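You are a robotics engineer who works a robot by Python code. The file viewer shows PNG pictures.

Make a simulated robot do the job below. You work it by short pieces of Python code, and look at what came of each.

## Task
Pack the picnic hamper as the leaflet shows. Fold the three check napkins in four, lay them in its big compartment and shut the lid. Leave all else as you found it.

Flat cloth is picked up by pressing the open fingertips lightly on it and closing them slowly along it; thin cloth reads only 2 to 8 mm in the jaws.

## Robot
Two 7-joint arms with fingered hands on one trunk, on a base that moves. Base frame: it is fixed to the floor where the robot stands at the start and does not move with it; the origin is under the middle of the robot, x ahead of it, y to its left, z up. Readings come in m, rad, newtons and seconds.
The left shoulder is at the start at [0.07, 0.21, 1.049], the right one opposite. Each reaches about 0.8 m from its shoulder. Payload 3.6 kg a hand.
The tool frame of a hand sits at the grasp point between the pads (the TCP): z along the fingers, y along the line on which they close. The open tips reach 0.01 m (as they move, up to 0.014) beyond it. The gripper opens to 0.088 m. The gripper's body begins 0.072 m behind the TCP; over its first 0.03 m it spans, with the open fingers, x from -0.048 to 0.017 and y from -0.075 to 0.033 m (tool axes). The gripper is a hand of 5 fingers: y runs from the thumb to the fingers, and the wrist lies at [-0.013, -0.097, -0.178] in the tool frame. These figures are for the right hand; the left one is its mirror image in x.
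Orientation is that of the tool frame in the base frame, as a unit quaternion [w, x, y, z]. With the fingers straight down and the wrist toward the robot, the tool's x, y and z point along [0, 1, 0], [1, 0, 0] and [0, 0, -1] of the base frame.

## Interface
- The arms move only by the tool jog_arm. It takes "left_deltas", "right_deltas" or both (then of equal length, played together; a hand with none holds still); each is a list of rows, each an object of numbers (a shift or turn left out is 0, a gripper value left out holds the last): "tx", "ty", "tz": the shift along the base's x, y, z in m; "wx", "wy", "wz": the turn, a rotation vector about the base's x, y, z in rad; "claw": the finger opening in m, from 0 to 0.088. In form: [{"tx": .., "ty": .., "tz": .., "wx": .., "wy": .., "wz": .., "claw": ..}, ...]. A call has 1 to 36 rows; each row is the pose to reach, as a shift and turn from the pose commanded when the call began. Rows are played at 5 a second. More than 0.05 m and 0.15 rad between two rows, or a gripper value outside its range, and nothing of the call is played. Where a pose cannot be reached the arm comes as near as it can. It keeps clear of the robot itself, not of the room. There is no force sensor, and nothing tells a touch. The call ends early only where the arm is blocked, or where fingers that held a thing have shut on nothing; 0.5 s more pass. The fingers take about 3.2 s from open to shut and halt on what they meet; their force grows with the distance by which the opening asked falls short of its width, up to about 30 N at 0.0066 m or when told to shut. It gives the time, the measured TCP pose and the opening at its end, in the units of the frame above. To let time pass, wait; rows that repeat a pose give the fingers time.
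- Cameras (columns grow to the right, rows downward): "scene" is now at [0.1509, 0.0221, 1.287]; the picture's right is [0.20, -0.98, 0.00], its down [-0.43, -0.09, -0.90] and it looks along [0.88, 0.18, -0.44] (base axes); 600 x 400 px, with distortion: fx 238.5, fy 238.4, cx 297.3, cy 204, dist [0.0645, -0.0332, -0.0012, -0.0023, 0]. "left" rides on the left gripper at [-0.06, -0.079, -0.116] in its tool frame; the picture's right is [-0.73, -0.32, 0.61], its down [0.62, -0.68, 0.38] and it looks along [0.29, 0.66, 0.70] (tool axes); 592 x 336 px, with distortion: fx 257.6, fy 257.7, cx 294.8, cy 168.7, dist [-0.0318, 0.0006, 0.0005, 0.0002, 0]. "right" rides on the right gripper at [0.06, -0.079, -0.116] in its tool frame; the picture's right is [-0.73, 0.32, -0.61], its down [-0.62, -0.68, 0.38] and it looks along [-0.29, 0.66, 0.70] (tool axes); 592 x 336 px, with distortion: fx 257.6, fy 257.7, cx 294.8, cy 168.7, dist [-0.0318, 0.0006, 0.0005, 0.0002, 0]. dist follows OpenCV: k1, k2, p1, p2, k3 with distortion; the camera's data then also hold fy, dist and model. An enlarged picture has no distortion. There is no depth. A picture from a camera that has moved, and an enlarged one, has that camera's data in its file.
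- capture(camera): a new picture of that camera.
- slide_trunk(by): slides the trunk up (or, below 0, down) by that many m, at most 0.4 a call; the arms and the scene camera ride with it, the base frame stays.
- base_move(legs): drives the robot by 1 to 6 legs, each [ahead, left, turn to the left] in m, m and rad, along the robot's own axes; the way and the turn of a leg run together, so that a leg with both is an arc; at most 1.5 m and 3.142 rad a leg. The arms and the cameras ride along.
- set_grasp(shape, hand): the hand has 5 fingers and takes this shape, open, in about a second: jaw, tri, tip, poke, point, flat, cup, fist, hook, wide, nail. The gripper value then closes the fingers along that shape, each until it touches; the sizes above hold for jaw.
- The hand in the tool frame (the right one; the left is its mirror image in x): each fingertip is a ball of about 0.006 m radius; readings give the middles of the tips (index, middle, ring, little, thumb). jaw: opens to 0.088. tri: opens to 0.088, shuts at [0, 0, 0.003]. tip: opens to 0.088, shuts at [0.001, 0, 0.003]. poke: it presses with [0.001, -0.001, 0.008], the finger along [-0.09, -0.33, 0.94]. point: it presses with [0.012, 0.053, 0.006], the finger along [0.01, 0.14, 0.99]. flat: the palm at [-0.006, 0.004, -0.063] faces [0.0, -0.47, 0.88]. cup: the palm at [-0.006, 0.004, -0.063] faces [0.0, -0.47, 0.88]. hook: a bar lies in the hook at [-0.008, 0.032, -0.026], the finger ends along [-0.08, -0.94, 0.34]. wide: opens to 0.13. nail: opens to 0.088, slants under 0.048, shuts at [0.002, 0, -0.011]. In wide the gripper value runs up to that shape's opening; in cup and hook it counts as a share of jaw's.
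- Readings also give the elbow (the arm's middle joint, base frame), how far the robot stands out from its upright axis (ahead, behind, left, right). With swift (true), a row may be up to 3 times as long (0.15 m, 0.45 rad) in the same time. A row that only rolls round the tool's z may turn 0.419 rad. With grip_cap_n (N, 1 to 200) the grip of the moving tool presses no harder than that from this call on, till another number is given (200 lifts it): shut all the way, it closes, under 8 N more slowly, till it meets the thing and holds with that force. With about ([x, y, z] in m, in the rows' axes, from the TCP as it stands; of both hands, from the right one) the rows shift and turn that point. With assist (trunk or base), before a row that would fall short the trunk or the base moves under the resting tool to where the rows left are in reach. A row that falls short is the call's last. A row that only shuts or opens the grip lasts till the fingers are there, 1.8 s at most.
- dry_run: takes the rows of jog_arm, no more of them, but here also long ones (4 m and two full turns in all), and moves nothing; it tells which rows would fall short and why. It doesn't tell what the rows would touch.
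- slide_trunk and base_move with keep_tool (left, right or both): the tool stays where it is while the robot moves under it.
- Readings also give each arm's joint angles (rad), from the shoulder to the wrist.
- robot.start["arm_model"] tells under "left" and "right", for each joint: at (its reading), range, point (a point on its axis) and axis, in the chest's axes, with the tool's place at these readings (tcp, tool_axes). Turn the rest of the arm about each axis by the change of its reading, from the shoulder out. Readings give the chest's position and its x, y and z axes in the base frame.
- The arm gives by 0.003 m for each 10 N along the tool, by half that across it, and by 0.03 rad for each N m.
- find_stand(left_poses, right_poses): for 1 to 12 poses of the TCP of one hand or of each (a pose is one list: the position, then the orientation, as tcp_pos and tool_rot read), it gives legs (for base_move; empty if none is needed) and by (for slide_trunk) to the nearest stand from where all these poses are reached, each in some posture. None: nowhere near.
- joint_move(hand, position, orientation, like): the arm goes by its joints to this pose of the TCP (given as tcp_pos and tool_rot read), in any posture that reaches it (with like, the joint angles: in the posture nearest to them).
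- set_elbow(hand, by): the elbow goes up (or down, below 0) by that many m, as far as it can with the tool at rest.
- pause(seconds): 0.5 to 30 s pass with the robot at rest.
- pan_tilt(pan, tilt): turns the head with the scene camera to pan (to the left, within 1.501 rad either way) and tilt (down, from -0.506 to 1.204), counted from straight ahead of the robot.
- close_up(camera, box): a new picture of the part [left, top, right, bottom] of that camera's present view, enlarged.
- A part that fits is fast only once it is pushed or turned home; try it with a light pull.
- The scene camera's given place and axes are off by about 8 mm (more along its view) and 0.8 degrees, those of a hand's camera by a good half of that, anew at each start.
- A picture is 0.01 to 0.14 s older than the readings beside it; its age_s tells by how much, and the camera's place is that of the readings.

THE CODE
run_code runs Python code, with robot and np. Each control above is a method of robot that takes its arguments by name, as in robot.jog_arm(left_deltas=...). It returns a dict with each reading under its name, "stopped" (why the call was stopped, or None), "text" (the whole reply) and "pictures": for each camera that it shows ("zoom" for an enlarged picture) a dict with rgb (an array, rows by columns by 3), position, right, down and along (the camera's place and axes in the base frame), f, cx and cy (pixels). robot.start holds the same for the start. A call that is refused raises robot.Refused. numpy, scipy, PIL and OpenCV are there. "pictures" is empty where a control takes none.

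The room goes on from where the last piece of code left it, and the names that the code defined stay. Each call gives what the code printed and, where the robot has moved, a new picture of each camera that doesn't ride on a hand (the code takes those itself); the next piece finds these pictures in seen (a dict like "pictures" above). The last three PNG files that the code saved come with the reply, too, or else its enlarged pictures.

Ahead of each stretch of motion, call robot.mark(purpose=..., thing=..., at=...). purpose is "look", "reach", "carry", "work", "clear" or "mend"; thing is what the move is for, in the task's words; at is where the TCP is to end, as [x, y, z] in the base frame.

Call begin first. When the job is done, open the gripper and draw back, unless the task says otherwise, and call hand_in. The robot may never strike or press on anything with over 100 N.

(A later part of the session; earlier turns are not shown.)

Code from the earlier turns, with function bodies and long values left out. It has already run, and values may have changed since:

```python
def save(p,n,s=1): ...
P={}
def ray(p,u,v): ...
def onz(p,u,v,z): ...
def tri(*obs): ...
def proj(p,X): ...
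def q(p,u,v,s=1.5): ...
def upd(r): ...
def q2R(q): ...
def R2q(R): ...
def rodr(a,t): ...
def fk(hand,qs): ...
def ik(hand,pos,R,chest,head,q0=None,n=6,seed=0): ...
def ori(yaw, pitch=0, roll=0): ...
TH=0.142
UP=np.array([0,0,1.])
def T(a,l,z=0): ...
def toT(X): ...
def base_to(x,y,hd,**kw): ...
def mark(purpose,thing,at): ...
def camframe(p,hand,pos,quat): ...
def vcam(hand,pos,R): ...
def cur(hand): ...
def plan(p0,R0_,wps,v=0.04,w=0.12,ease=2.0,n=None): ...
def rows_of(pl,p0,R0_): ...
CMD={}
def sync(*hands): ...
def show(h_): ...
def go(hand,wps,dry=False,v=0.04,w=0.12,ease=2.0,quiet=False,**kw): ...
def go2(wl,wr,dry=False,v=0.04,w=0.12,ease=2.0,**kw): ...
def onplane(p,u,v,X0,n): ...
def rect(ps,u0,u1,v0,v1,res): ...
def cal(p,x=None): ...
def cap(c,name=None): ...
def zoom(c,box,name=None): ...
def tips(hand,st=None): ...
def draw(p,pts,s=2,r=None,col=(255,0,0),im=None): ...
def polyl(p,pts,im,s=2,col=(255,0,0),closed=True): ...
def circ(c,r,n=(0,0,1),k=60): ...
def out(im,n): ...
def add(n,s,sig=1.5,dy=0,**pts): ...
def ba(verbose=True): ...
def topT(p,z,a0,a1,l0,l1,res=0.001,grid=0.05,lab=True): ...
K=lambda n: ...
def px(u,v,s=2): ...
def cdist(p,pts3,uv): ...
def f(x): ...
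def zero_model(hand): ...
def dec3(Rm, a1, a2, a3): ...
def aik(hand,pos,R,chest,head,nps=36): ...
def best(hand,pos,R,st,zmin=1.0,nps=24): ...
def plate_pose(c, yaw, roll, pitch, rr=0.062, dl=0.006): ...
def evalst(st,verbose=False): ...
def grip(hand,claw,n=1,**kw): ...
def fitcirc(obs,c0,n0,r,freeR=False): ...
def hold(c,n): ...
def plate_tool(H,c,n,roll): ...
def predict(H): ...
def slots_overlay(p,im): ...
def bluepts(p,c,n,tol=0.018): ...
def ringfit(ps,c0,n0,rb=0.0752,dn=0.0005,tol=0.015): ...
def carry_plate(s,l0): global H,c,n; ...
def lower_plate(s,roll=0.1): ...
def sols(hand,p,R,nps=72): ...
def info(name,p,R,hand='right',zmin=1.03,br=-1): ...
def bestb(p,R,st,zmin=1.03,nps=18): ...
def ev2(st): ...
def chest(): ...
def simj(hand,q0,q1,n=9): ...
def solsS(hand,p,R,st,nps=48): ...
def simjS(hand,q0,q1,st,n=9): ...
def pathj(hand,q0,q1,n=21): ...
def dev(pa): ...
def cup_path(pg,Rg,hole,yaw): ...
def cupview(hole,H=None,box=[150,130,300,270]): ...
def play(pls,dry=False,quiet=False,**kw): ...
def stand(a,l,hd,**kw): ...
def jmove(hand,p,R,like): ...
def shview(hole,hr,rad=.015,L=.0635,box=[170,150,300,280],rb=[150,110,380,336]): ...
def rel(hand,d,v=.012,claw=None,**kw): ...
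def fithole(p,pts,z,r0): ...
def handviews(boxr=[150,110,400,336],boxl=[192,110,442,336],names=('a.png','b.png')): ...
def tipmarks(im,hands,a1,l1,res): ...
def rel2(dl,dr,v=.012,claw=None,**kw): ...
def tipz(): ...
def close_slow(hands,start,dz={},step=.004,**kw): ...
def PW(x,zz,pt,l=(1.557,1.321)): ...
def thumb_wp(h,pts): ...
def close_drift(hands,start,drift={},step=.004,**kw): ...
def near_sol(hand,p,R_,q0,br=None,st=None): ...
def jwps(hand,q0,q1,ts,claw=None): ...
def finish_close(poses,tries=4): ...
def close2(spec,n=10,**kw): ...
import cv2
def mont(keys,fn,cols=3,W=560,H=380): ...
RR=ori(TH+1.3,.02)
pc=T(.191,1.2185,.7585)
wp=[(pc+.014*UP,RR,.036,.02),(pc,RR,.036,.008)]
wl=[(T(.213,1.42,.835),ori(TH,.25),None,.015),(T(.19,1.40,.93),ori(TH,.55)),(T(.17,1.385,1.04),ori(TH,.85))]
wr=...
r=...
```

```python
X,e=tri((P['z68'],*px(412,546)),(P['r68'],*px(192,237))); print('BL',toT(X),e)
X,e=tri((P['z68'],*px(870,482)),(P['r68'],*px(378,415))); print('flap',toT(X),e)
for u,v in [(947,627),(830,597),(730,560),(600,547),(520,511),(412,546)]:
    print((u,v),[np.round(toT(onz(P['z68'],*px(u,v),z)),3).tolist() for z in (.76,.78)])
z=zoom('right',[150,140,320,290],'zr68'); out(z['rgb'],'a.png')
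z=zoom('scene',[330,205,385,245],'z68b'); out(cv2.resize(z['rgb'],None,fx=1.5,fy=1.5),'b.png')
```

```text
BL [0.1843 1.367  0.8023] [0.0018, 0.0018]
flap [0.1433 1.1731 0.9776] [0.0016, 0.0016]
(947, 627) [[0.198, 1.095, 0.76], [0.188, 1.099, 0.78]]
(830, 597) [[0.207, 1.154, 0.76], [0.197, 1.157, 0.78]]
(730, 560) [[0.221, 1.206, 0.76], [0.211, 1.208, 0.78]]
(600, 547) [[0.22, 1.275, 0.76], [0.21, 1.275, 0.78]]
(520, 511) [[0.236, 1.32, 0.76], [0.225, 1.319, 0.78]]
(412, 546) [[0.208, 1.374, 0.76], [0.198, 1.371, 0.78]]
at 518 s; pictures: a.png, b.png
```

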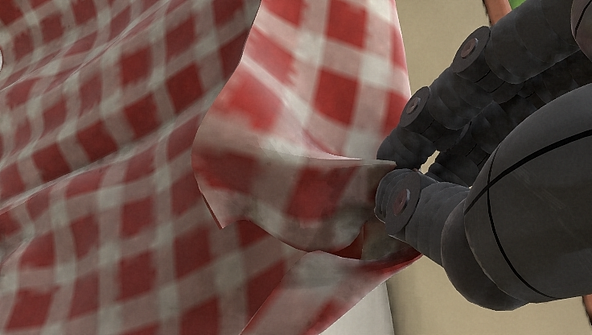

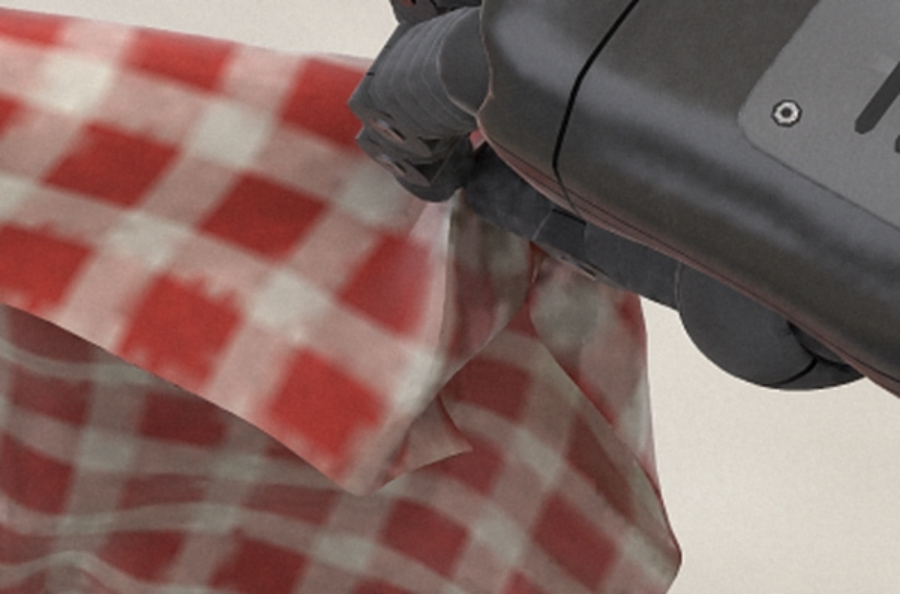

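```python
RLh,RRh=CMD['left'][1],CMD['right'][1]
wl=[(T(.178,1.386,1.0),RLh),(T(.215,1.387,.965),ori(TH,.8)),(T(.28,1.388,.915),ori(TH,.75)),(T(.335,1.388,.868),ori(TH,.7))]
wr=[(T(.178,1.157,.975),RRh),(T(.213,1.156,.938),RRh),(T(.276,1.155,.886),ori(TH+1.15,.35,-.4)),(T(.33,1.155,.838),ori(TH+1.2,.3,-.35))]
r=go2(wl,wr,dry=True,v=.022,quiet=True); print(r['text'][:150])
if 'every row is in reach' in r['text']:
    mark('work','red check napkin (lay the lower half flat)',wr[-1][0])
    r=go2(wl,wr,v=.022)
    p=cap('scene'); c=proj(p,np.array([T(.26,1.26,.78)]))[0]
    z2=zoom('scene',[c[0]-75,c[1]-55,c[0]+75,c[1]+45],'z69'); save(z2,'b.png',2)
    out(tipmarks(topT(z2,0.753,0.12,0.44,1.06,1.48,res=0.0005,grid=0.05),['left','right'],.44,1.48,.0005),'c.png')
    save(cap('right','r69'),'a.png',2)
```

```text
dry 14 rows: every row is in reach
left fingertips at the last pose, as now bent (base frame): [[0.825, 1.268, 0.871], [0.821, 1.282, 0.872], [0.813, 1.295, 0.87], [0.807, 1.307, 0.88], [0.813, 1.27, 0.867]]
right fingertips at the last pose, as now bent (base frame): [[0.841, 1.05, 0.836], [0.852, 1.043, 0.841], [0.863, 1.035, 0.846], [0.87, 1.031, 0.86], [0.841, 1.039, 0.837]]
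every row is in reach
left fingertips at the last pose, as now bent (base frame): [[0.825, 1.268, 0.871], [0.821, 1.282, 0.872], [0.813, 1.295, 0.87],
left T [0.3345 1.3876 0.8674] err mm [-0.4 -0.4 -0.6] rot 0.007 gap 0.0051 q [0.325, 0.478, -0.778, 1.592, -0.738, -0.714, 1.414] elbow [-0.09  1.58  0.98]
right T [0.3298 1.156  0.8378] err mm [-0.3  0.9 -0.2] rot 0.002 gap 0.0041 q [0.536, 0.384, -0.656, 1.286, -1.944, 0.679, 2.009] elbow [-0.04  0.93  1.01]
at 522 s; pictures: scene, b.png, c.png, a.png
```

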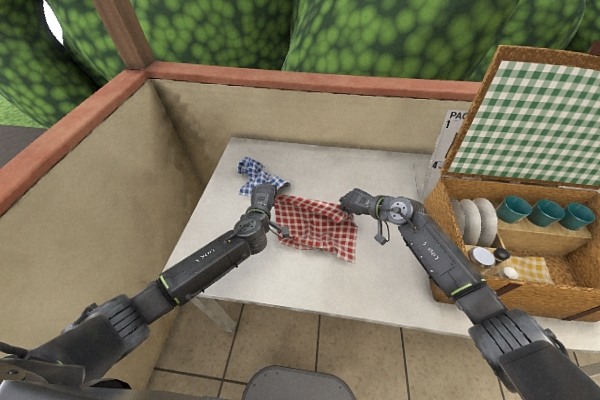

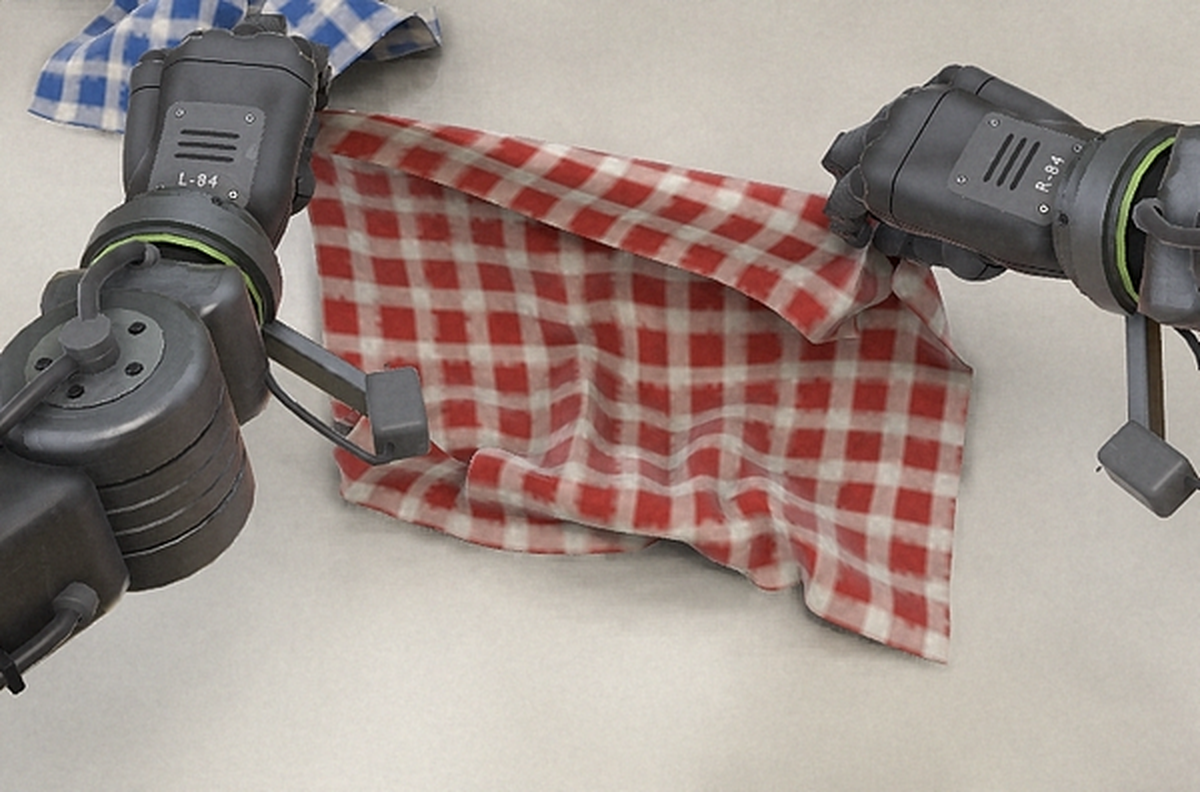

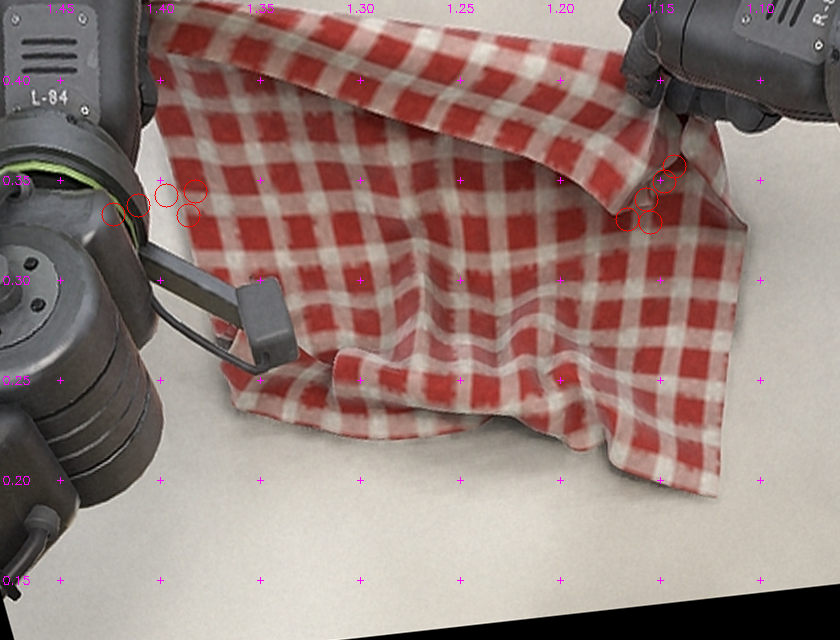

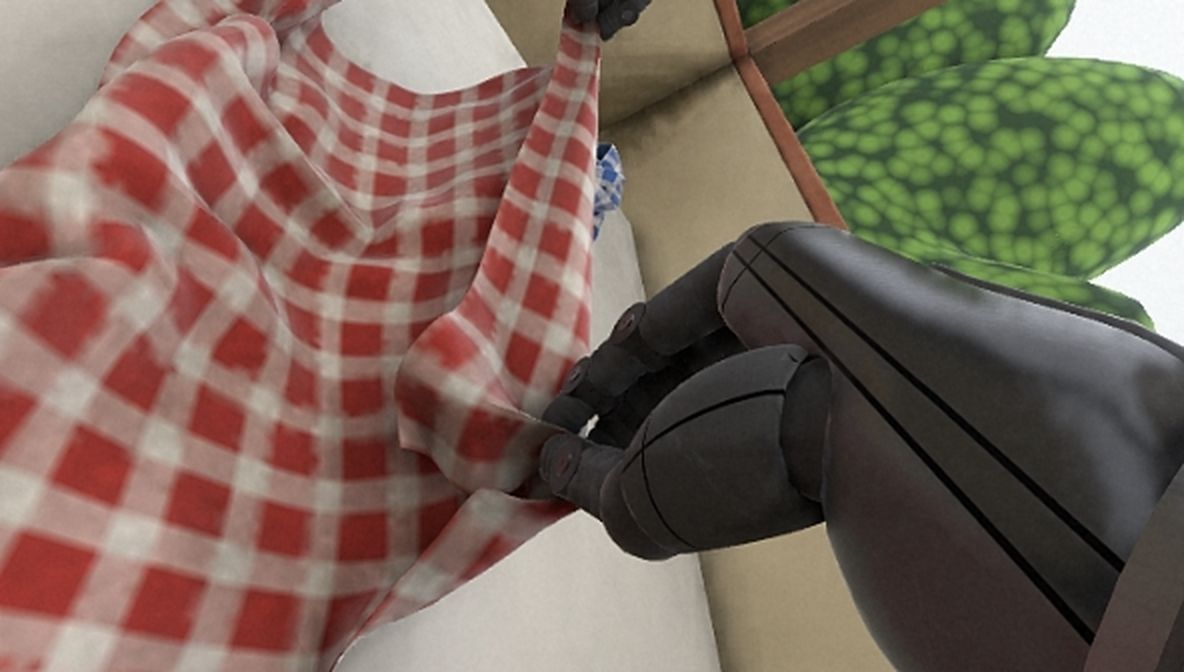

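```python
best=None
for a_,pl_,Rr_ in [(.135,.95,ori(TH+1.25,.35,-.45)),(.145,.9,ori(TH+1.25,.35,-.4)),(.155,.9,ori(TH+1.2,.4,-.4))]:
    wl=[(T(.30,1.388,.945),ori(TH,.75)),(T(.23,1.387,1.025),ori(TH,.85)),(T(a_,1.387,1.022),ori(TH,pl_))]
    wr=[(T(.297,1.155,.915),ori(TH+1.2,.3,-.35)),(T(.23,1.155,.998),ori(TH+1.2,.33,-.38)),(T(a_,1.155,.995),Rr_)]
    r=go2(wl,wr,dry=True,v=.03,quiet=True); print(a_,r['text'][:200])
    if 'every row is in reach' in r['text']: best=1; break
if best:
    mark('mend','red check napkin (lift out the pleat)',wr[-1][0])
    r=go2(wl,wr,v=.03)
    p=cap('scene'); c=proj(p,np.array([T(.16,1.27,.88)]))[0]
    z2=zoom('scene',[c[0]-100,c[1]-75,c[0]+100,c[1]+58],'z70'); save(z2,'b.png',2)
    save(cap('right','r70'),'c.png',2)
```

```text
dry 12 rows: every row is in reach
left fingertips at the last pose, as now bent (base frame): [[0.626, 1.239, 1.028], [0.622, 1.252, 1.027], [0.615, 1.266, 1.025], [0.607, 1.278, 1.033], [0.615, 1.24, 1.02]]
right fingertips at the last pose, as now bent (base frame): [[0.648, 1.022, 0.993], [0.659, 1.015, 0.999], [0.669, 1.007, 1.005], [0.675, 1.003, 1.019], [0.648, 1.011, 0.994]]
0.135 every row is in reach
left fingertips at the last pose, as now bent (base frame): [[0.626, 1.239, 1.028], [0.622, 1.252, 1.027], [0.615, 1.266, 1.025], [0.607, 1.278, 1.033], [0.615, 1.24, 1.02]]
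righ
left T [0.1351 1.3876 1.0217] err mm [ 0.1  0.7 -0.3] rot 0.003 gap 0.0051 q [-0.117, 0.789, -0.819, 2.499, -1.084, -1.129, 1.354] elbow [-0.2   1.66  1.01]
right T [0.135  1.1554 0.9956] err mm [-0.1  0.4  0.6] rot 0.002 gap 0.0041 q [0.049, 0.66, -0.377, 2.428, -2.382, 0.986, 2.634] elbow [-0.17  0.85  1.  ]
at 526 s; pictures: scene, b.png, c.png
```

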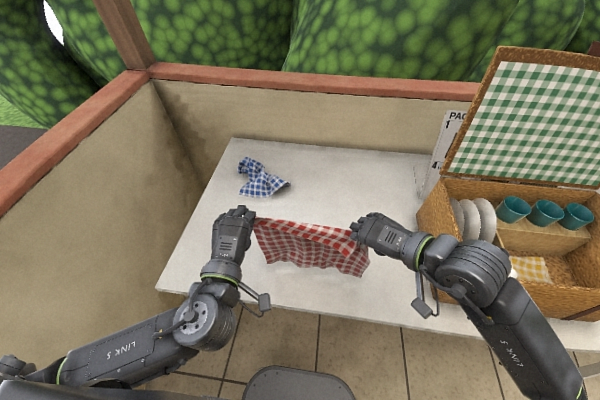

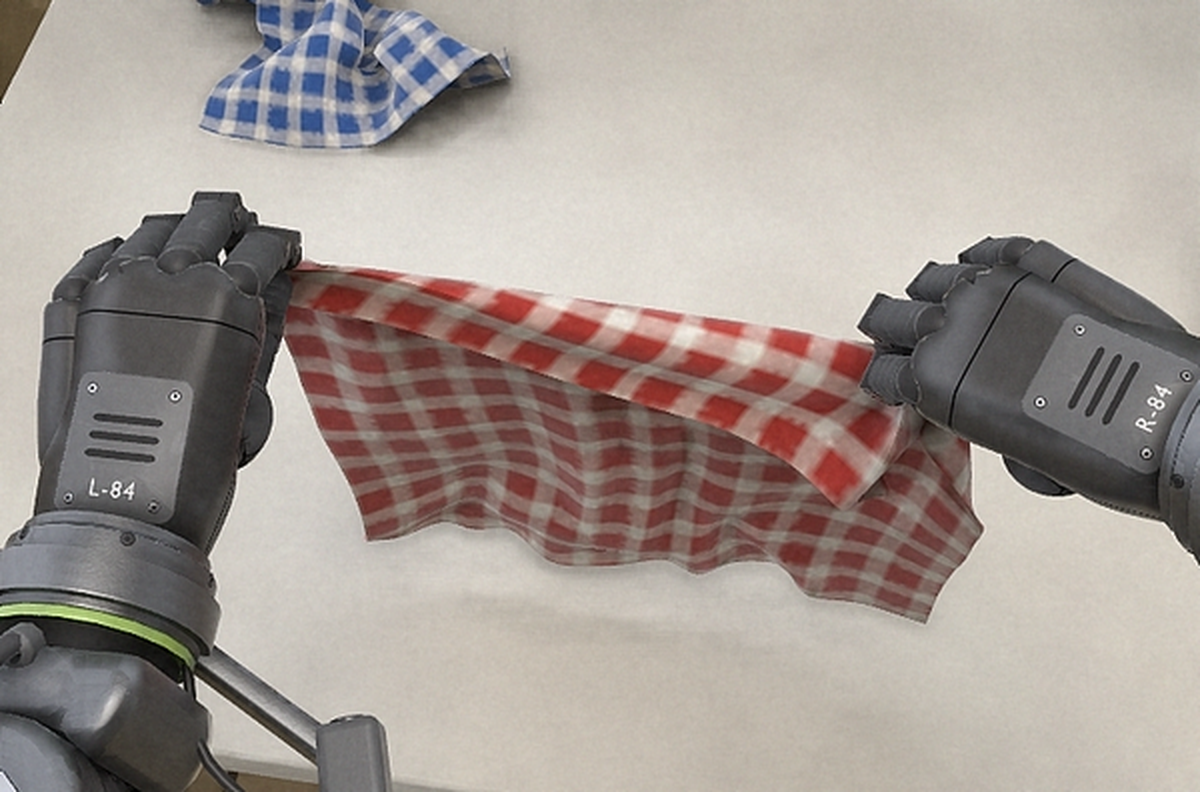

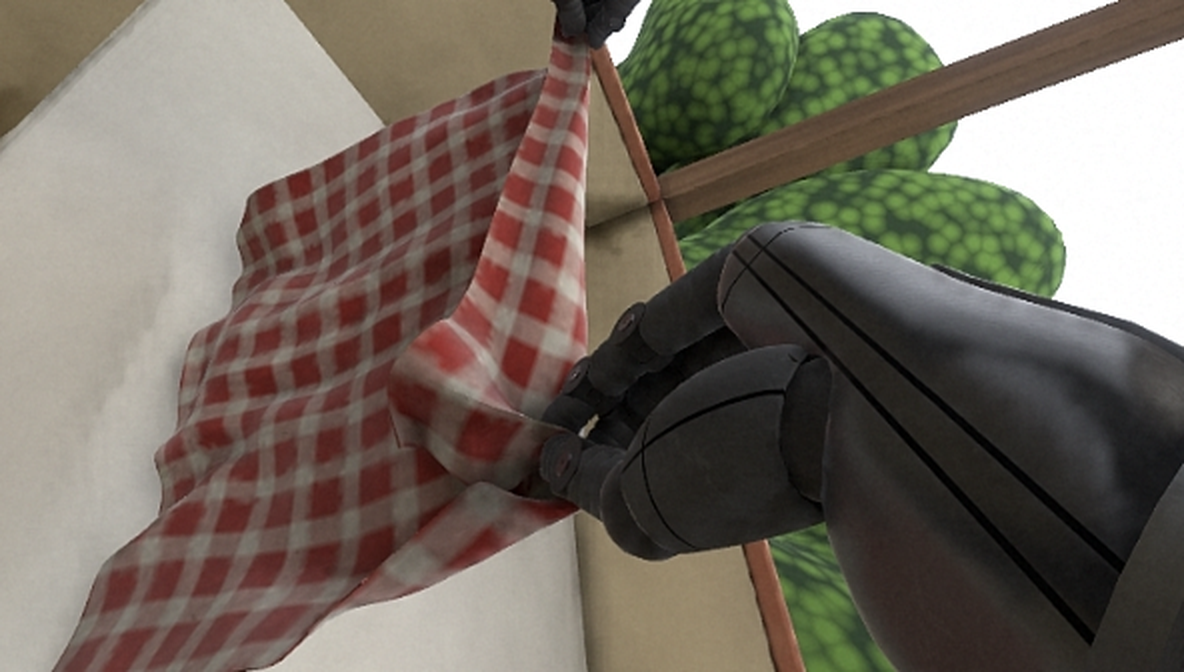

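```python
X,e=tri((P['z70'],*px(367,541)),(P['r70'],*px(250,193))); print('BL',toT(X),e)
X,e=tri((P['z70'],*px(696,573)),(P['r70'],*px(155,458))); print('mid',toT(X),e)
X,e=tri((P['z70'],*px(555,565)),(P['r70'],*px(192,337))); print('mid2',toT(X),e)
X,e=tri((P['z70'],*px(808,597)),(P['r70'],*px(100,568))); print('mid3',toT(X),e)
z=zoom('right',[20,70,270,336],'zr70'); out(cv2.resize(z['rgb'],None,fx=1.8,fy=1.8,interpolation=cv2.INTER_CUBIC),'a.png')
```

```text
BL [0.1378 1.3816 0.7903] [0.0039, 0.0039]
mid [0.1626 1.2203 0.7468] [0.0026, 0.0026]
mid2 [0.1545 1.2915 0.754 ] [0.0026, 0.0026]
mid3 [0.1561 1.1637 0.7481] [0.0031, 0.0031]
at 526 s; pictures: a.png
```

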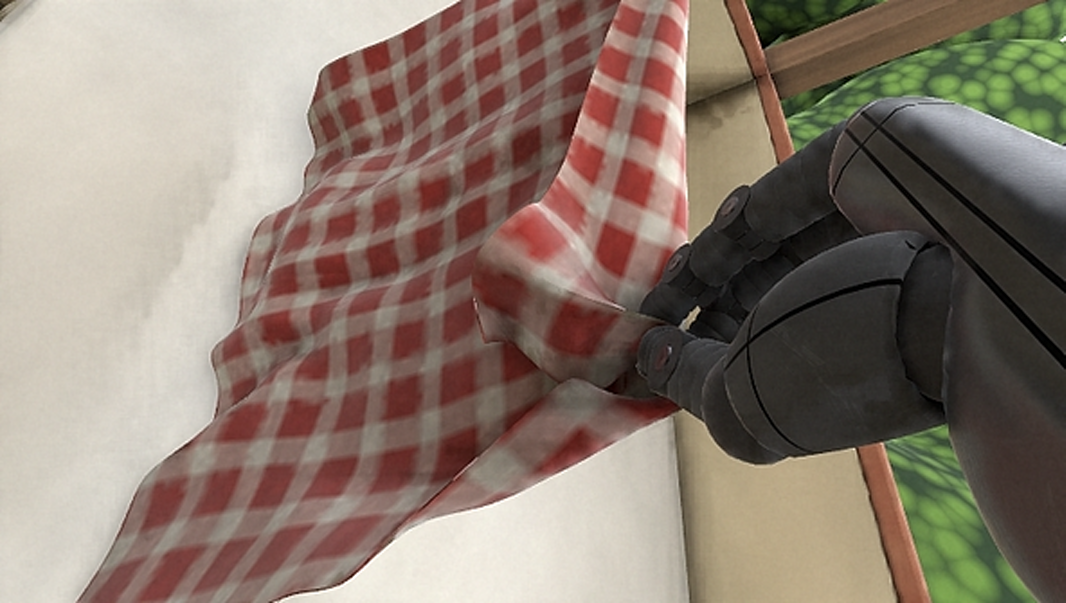

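```python
wl=[(T(.205,1.388,1.006),ori(TH,.88)),(T(.255,1.389,.983),ori(TH,.82)),(T(.30,1.389,.95),ori(TH,.76)),(T(.335,1.389,.912),ori(TH,.7)),(T(.352,1.389,.875),ori(TH,.65))]
wr=[(T(.205,1.154,.985),ori(TH+1.25,.35,-.43)),(T(.255,1.153,.963),ori(TH+1.25,.33,-.42)),(T(.298,1.153,.931),ori(TH+1.25,.32,-.4)),(T(.33,1.153,.892),ori(TH+1.25,.3,-.37)),(T(.345,1.153,.852),ori(TH+1.25,.28,-.33))]
r=go2(wl,wr,dry=True,v=.025,quiet=True); print(r['text'][:150])
if 'every row is in reach' in r['text']:
    mark('work','red check napkin (lay the lower half flat)',wr[-1][0])
    r=go2(wl,wr,v=.025)
    p=cap('scene'); c=proj(p,np.array([T(.26,1.26,.78)]))[0]
    z2=zoom('scene',[c[0]-75,c[1]-55,c[0]+75,c[1]+45],'z71'); save(z2,'b.png',2)
    out(tipmarks(topT(z2,0.753,0.10,0.44,1.06,1.48,res=0.0005,grid=0.05),['left','right'],.44,1.48,.0005),'c.png')
    save(cap('right','r71'),'a.png',2)
```

```text
dry 14 rows: every row is in reach
left fingertips at the last pose, as now bent (base frame): [[0.842, 1.272, 0.878], [0.838, 1.285, 0.878], [0.83, 1.298, 0.877], [0.824, 1.311, 0.887], [0.829, 1.273, 0.874]]
right fingertips at the last pose, as now bent (base frame): [[0.855, 1.05, 0.85], [0.867, 1.043, 0.854], [0.879, 1.036, 0.86], [0.886, 1.033, 0.873], [0.856, 1.039, 0.851]]
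every row is in reach
left fingertips at the last pose, as now bent (base frame): [[0.842, 1.272, 0.878], [0.838, 1.285, 0.878], [0.83, 1.298, 0.877],
left T [0.3519 1.3885 0.8749] err mm [ 0.  -0.5 -0.1] rot 0.01 gap 0.0051 q [0.401, 0.483, -0.801, 1.564, -0.595, -0.724, 1.33] elbow [-0.07  1.58  0.99]
right T [0.3451 1.1543 0.852 ] err mm [-0.1  1.3  0. ] rot 0.003 gap 0.0037 q [0.586, 0.319, -0.562, 1.201, -1.927, 0.822, 1.908] elbow [-0.02  0.95  1.01]
at 530 s; pictures: scene, b.png, c.png, a.png
```

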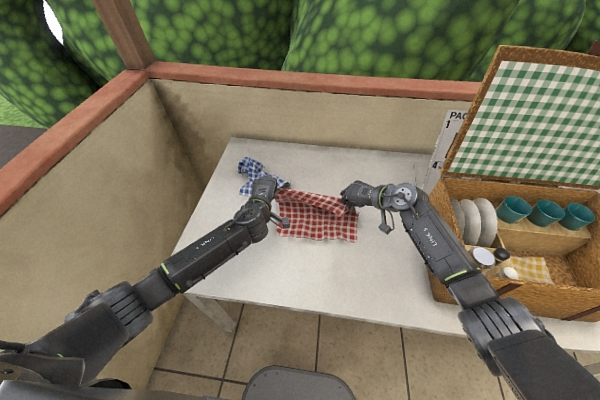

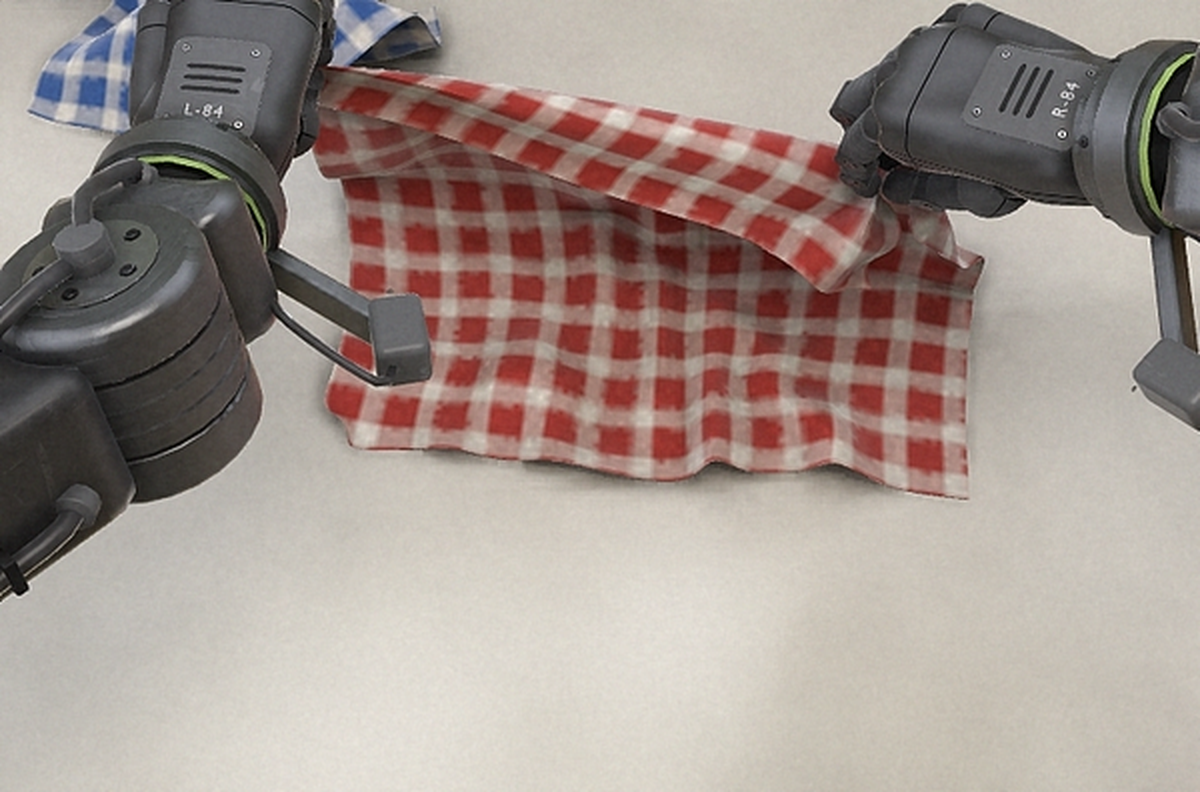

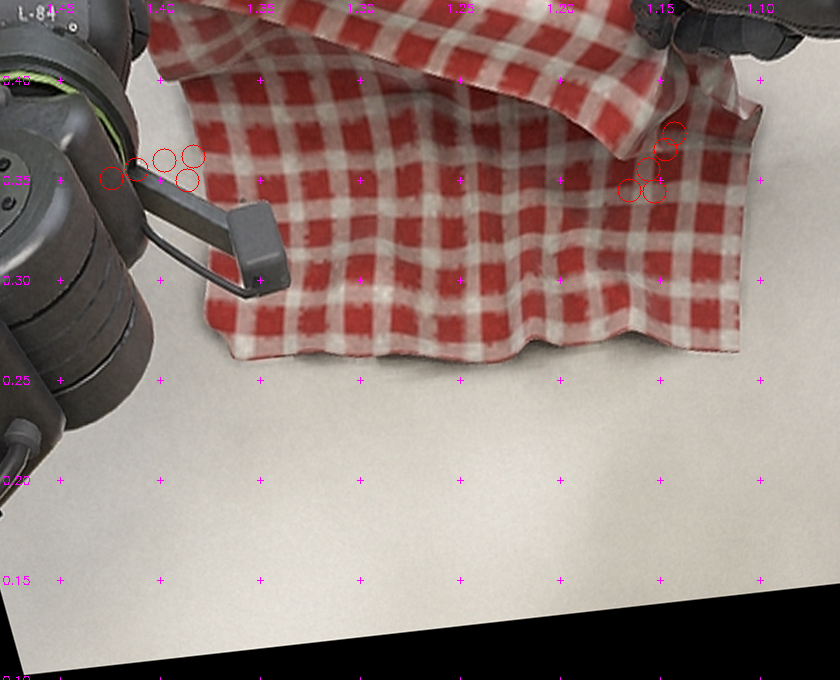

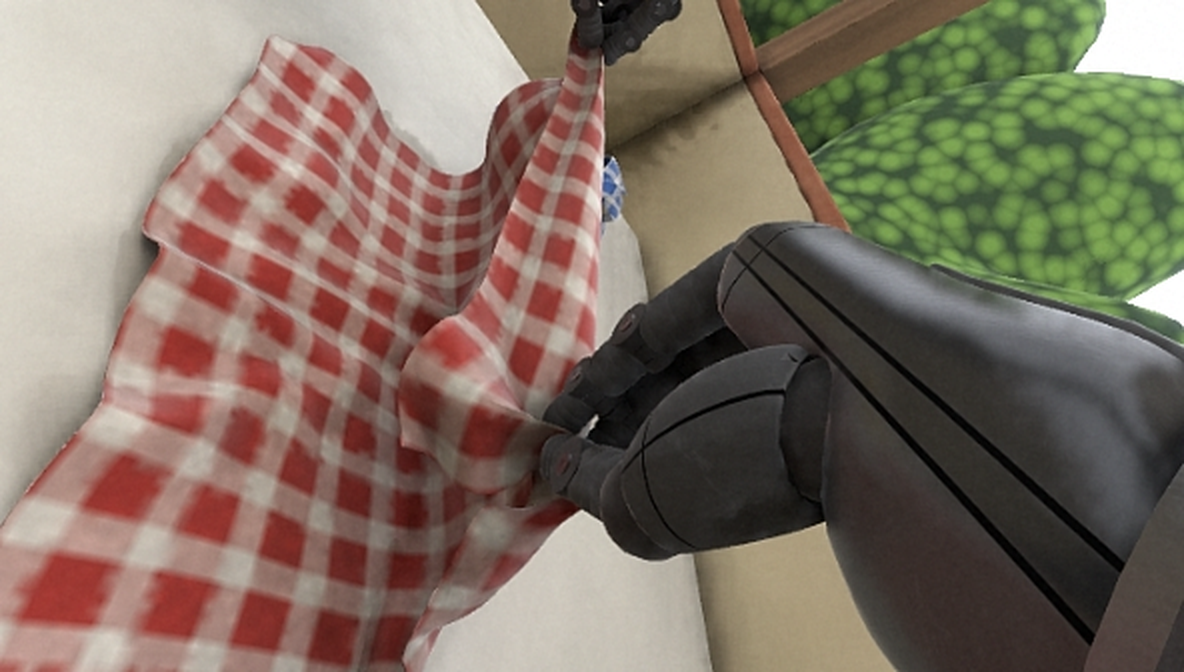

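```python
mark('work','red check napkin (first fold)',T(.31,1.125,.80))
r=stand(-0.21,1.245,-0.02,keep_tool='both'); print(r['stopped']); show('left'); show('right')
wl=[(T(.32,1.372,.852),ori(TH+.05,.5)),(T(.283,1.358,.815),ori(TH+.2,.25))]
wr=[(T(.33,1.14,.845),ori(TH+1.35,.2,-.05)),(T(.305,1.125,.822),ori(TH+1.5,.1,.22))]
r=go2(wl,wr,dry=True,v=.015,quiet=True); print(r['text'][:200])
if 'every row is in reach' in r['text']:
    r=go2(wl,wr,v=.015)
    p=cap('scene'); c=proj(p,np.array([T(.32,1.245,.77)]))[0]
    z2=zoom('scene',[c[0]-72,c[1]-50,c[0]+72,c[1]+46],'z72'); save(z2,'b.png',2)
    save(cap('right','r72'),'a.png',2); save(cap('left','l72'),'c.png',2)
```

```text
base None [0.291, 1.0506, 0.122] [-0.2142  1.2434]
None
left T [0.35   1.3892 0.8755] err mm [0. 0. 0.] rot 0.0 gap 0.0048 q [0.248, 0.578, -0.798, 1.791, -0.649, -0.822, 1.354] elbow [-0.05  1.6   0.99]
right T [0.3442 1.1547 0.8527] err mm [0. 0. 0.] rot 0.0 gap 0.0037 q [0.407, 0.421, -0.564, 1.517, -2.047, 0.81, 2.096] elbow [-0.01  0.92  0.99]
dry 9 rows: every row is in reach
left fingertips at the last pose, as now bent (base frame): [[0.779, 1.233, 0.813], [0.773, 1.245, 0.814], [0.763, 1.257, 0.816], [0.759, 1.269, 0.826], [0.767, 1.232, 0.814]]
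right fingertips at the last pose, as now bent (base frame): [[0.816, 1.015, 0.82], [0.83, 1.012, 0.818], [0.844, 1.011, 0.817], [0.858, 1.013, 0.824], [0.821, 1.004, 0.822]]
every row is in reach
left fingertips at the last pose, as now bent (base frame): [[0.779, 1.233, 0.813], [0.773, 1.245, 0.814], [0.763, 1.257, 0.816], [0.759, 1.269, 0.826], [0.767, 1.232, 0.814]]
ri
left T [0.2834 1.357  0.8146] err mm [ 0.5 -1.  -0.4] rot 0.002 gap 0.0048 q [0.216, 0.422, -0.822, 1.817, -0.367, -1.234, 1.182] elbow [-0.06  1.56  0.97]
right T [0.3055 1.1252 0.8217] err mm [ 0.5  0.3 -0.3] rot 0.007 gap 0.0037 q [0.78, 0.382, -0.84, 0.951, -1.564, 1.339, 1.887] elbow [0.07 0.93 1.05]
at 535 s; pictures: scene, b.png, a.png, c.png
```

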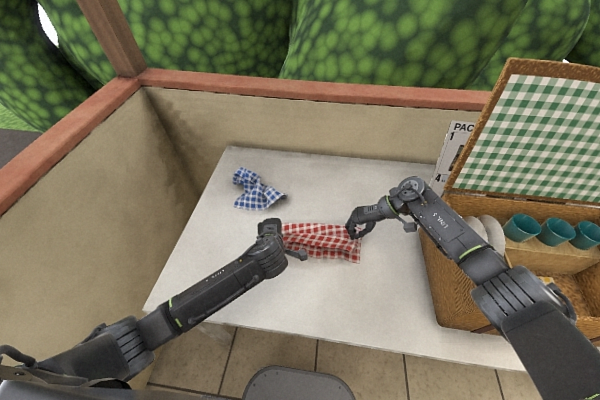

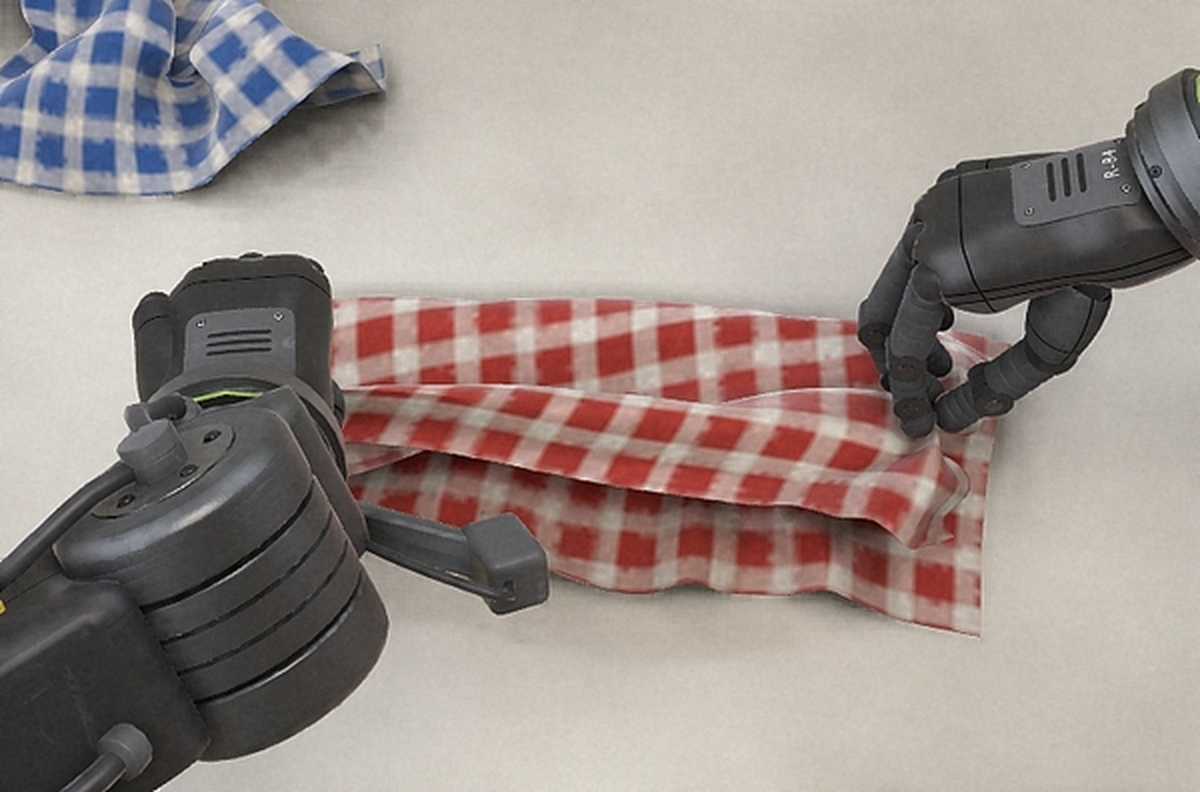

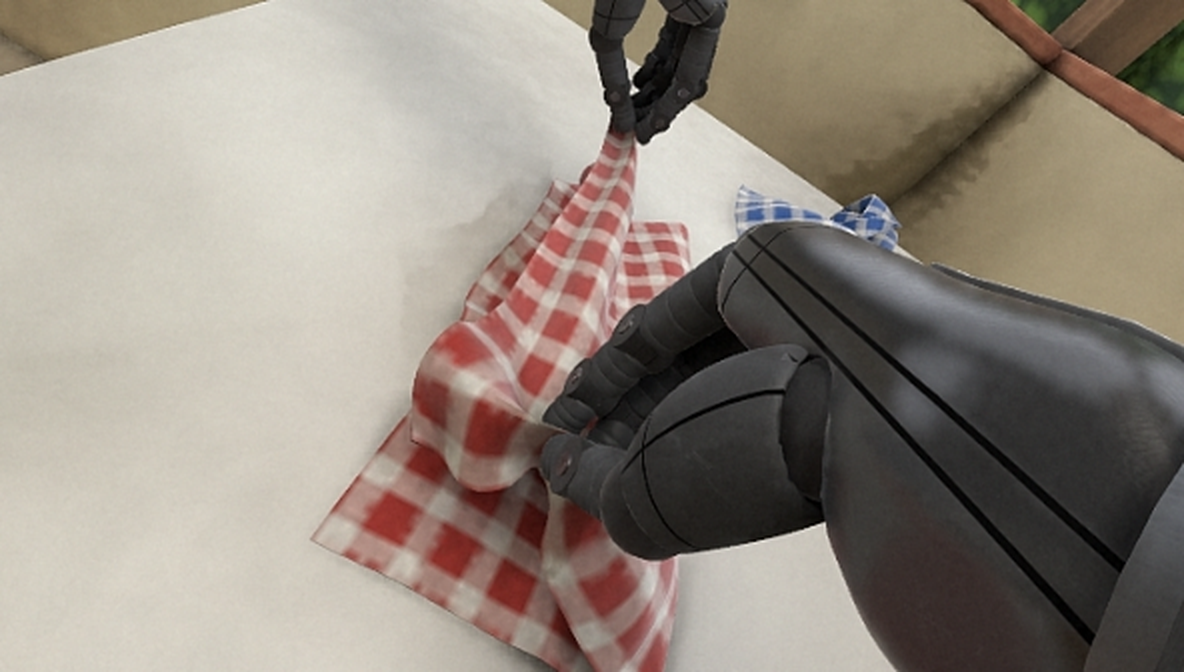

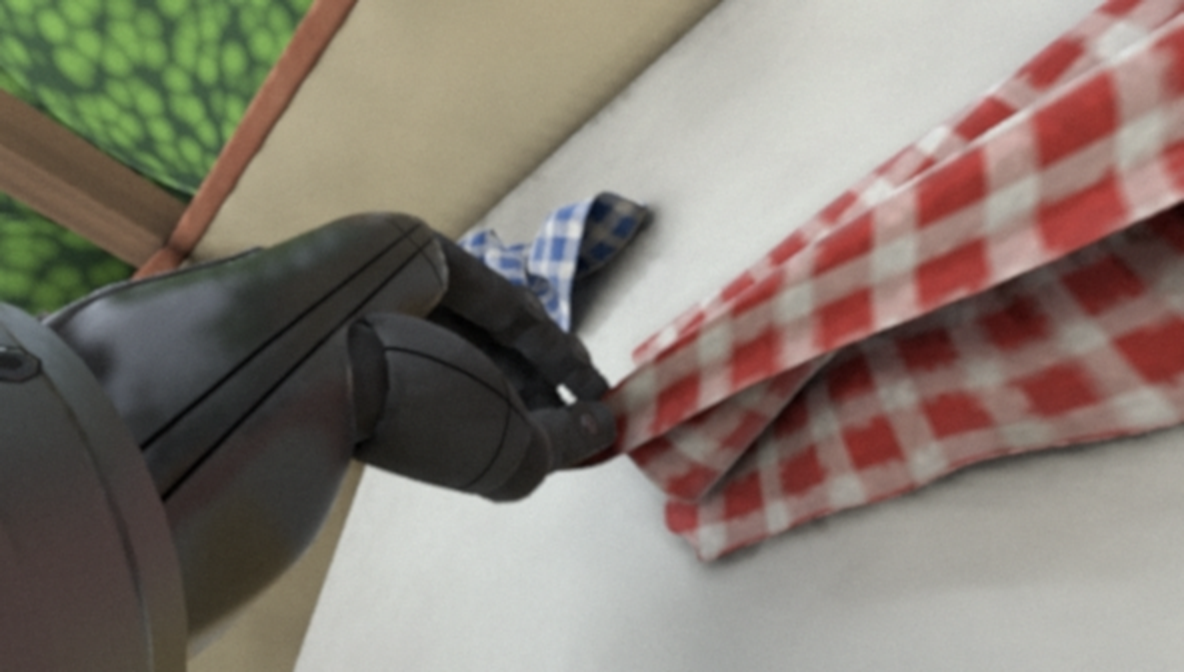

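```python
out(tipmarks(topT(P['z72'],0.757,0.22,0.44,1.06,1.44,res=0.0003,grid=0.025),['left','right'],.44,1.44,.0003),'a.png')
z=zoom('right',[140,60,360,336],'zr72'); out(cv2.resize(z['rgb'],None,fx=1.6,fy=1.6,interpolation=cv2.INTER_CUBIC),'b.png')
print('BR',toT(onz(P['r72'],*px(313,540),.753)),'BL',toT(onz(P['l72'],*px(706,560),.755)))
X,e=tri((P['z72'],*px(912,547)),(P['r72'],*px(413,400))); print('flap',toT(X),e)
print('fold left',[toT(onz(P['r72'],*px(688,225),z)) for z in (.76,.775)])
```

```text
BR [0.2515 1.0915 0.753 ] BL [0.2664 1.3625 0.755 ]
flap [0.2615 1.1321 0.7929] [0.0048, 0.0048]
fold left [array([0.3637, 1.3934, 0.76  ]), array([0.3555, 1.3635, 0.775 ])]
at 535 s; pictures: a.png, b.png
```

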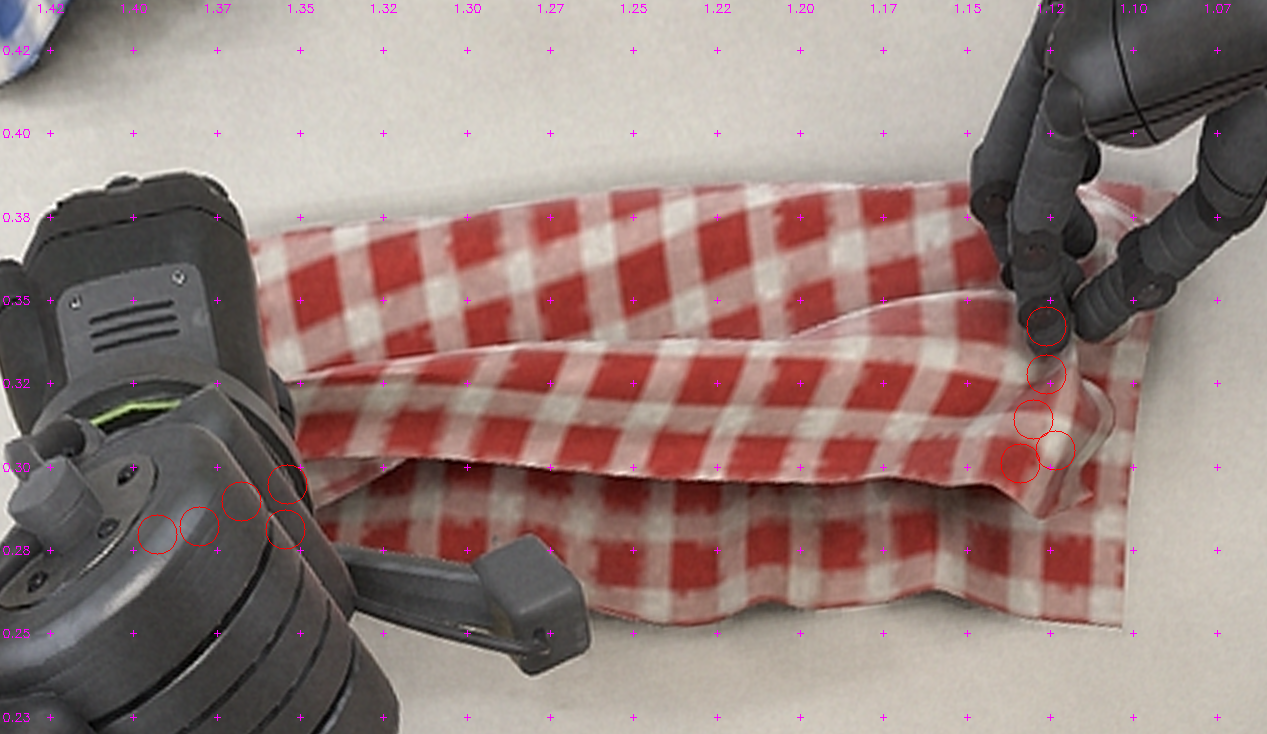

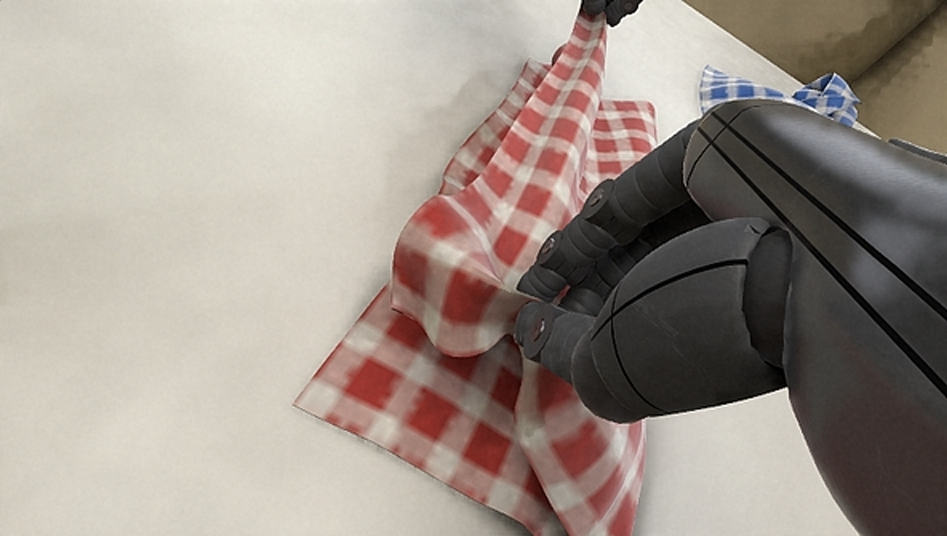

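```python
wl=[(T(.322,1.36,.875),ori(TH+.15,.35)),(T(.372,1.362,.912),ori(TH+.1,.45)),(T(.41,1.362,.892),ori(TH+.1,.45)),(T(.432,1.362,.868),ori(TH+.1,.45))]
wr=[(T(.335,1.126,.845),ori(TH+1.45,.12,.08)),(T(.37,1.128,.858),ori(TH+1.4,.18,-.1)),(T(.395,1.128,.848),ori(TH+1.4,.2,-.18)),(T(.41,1.128,.833),ori(TH+1.4,.2,-.22))]
r=go2(wl,wr,dry=True,v=.02,quiet=True); print(r['text'][:200])
if 'every row is in reach' in r['text']:
    mark('mend','red check napkin (bring the first fold to the middle)',wl[-1][0])
    r=go2(wl,wr,v=.02)
    p=cap('scene'); c=proj(p,np.array([T(.34,1.245,.77)]))[0]
    z2=zoom('scene',[c[0]-72,c[1]-54,c[0]+72,c[1]+42],'z73'); save(z2,'b.png',2)
    save(cap('right','r73'),'a.png',2)
    out(tipmarks(topT(P['z73'],0.755,0.22,0.48,1.06,1.44,res=0.0004,grid=0.025),['left','right'],.48,1.44,.0004),'c.png')
```

```text
dry 13 rows: every row is in reach
left fingertips at the last pose, as now bent (base frame): [[0.926, 1.257, 0.869], [0.921, 1.27, 0.869], [0.912, 1.282, 0.869], [0.907, 1.294, 0.879], [0.913, 1.257, 0.867]]
right fingertips at the last pose, as now bent (base frame): [[0.922, 1.033, 0.829], [0.935, 1.029, 0.834], [0.948, 1.025, 0.838], [0.958, 1.024, 0.85], [0.925, 1.022, 0.832]]
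every row is in reach
left fingertips at the last pose, as now bent (base frame): [[0.926, 1.257, 0.869], [0.921, 1.27, 0.869], [0.912, 1.282, 0.869], [0.907, 1.294, 0.879], [0.913, 1.257, 0.867]]
rig
left T [0.432  1.3613 0.8678] err mm [ 0.1 -0.7 -0.2] rot 0.007 gap 0.0048 q [0.534, 0.344, -0.803, 1.445, -0.318, -0.93, 1.105] elbow [0.03 1.53 1.  ]
right T [0.4109 1.1288 0.8329] err mm [ 0.8  0.9 -0.1] rot 0.004 gap 0.0037 q [0.84, 0.358, -0.874, 0.859, -1.497, 0.915, 1.637] elbow [0.08 0.94 1.06]
at 538 s; pictures: scene, b.png, a.png, c.png
```

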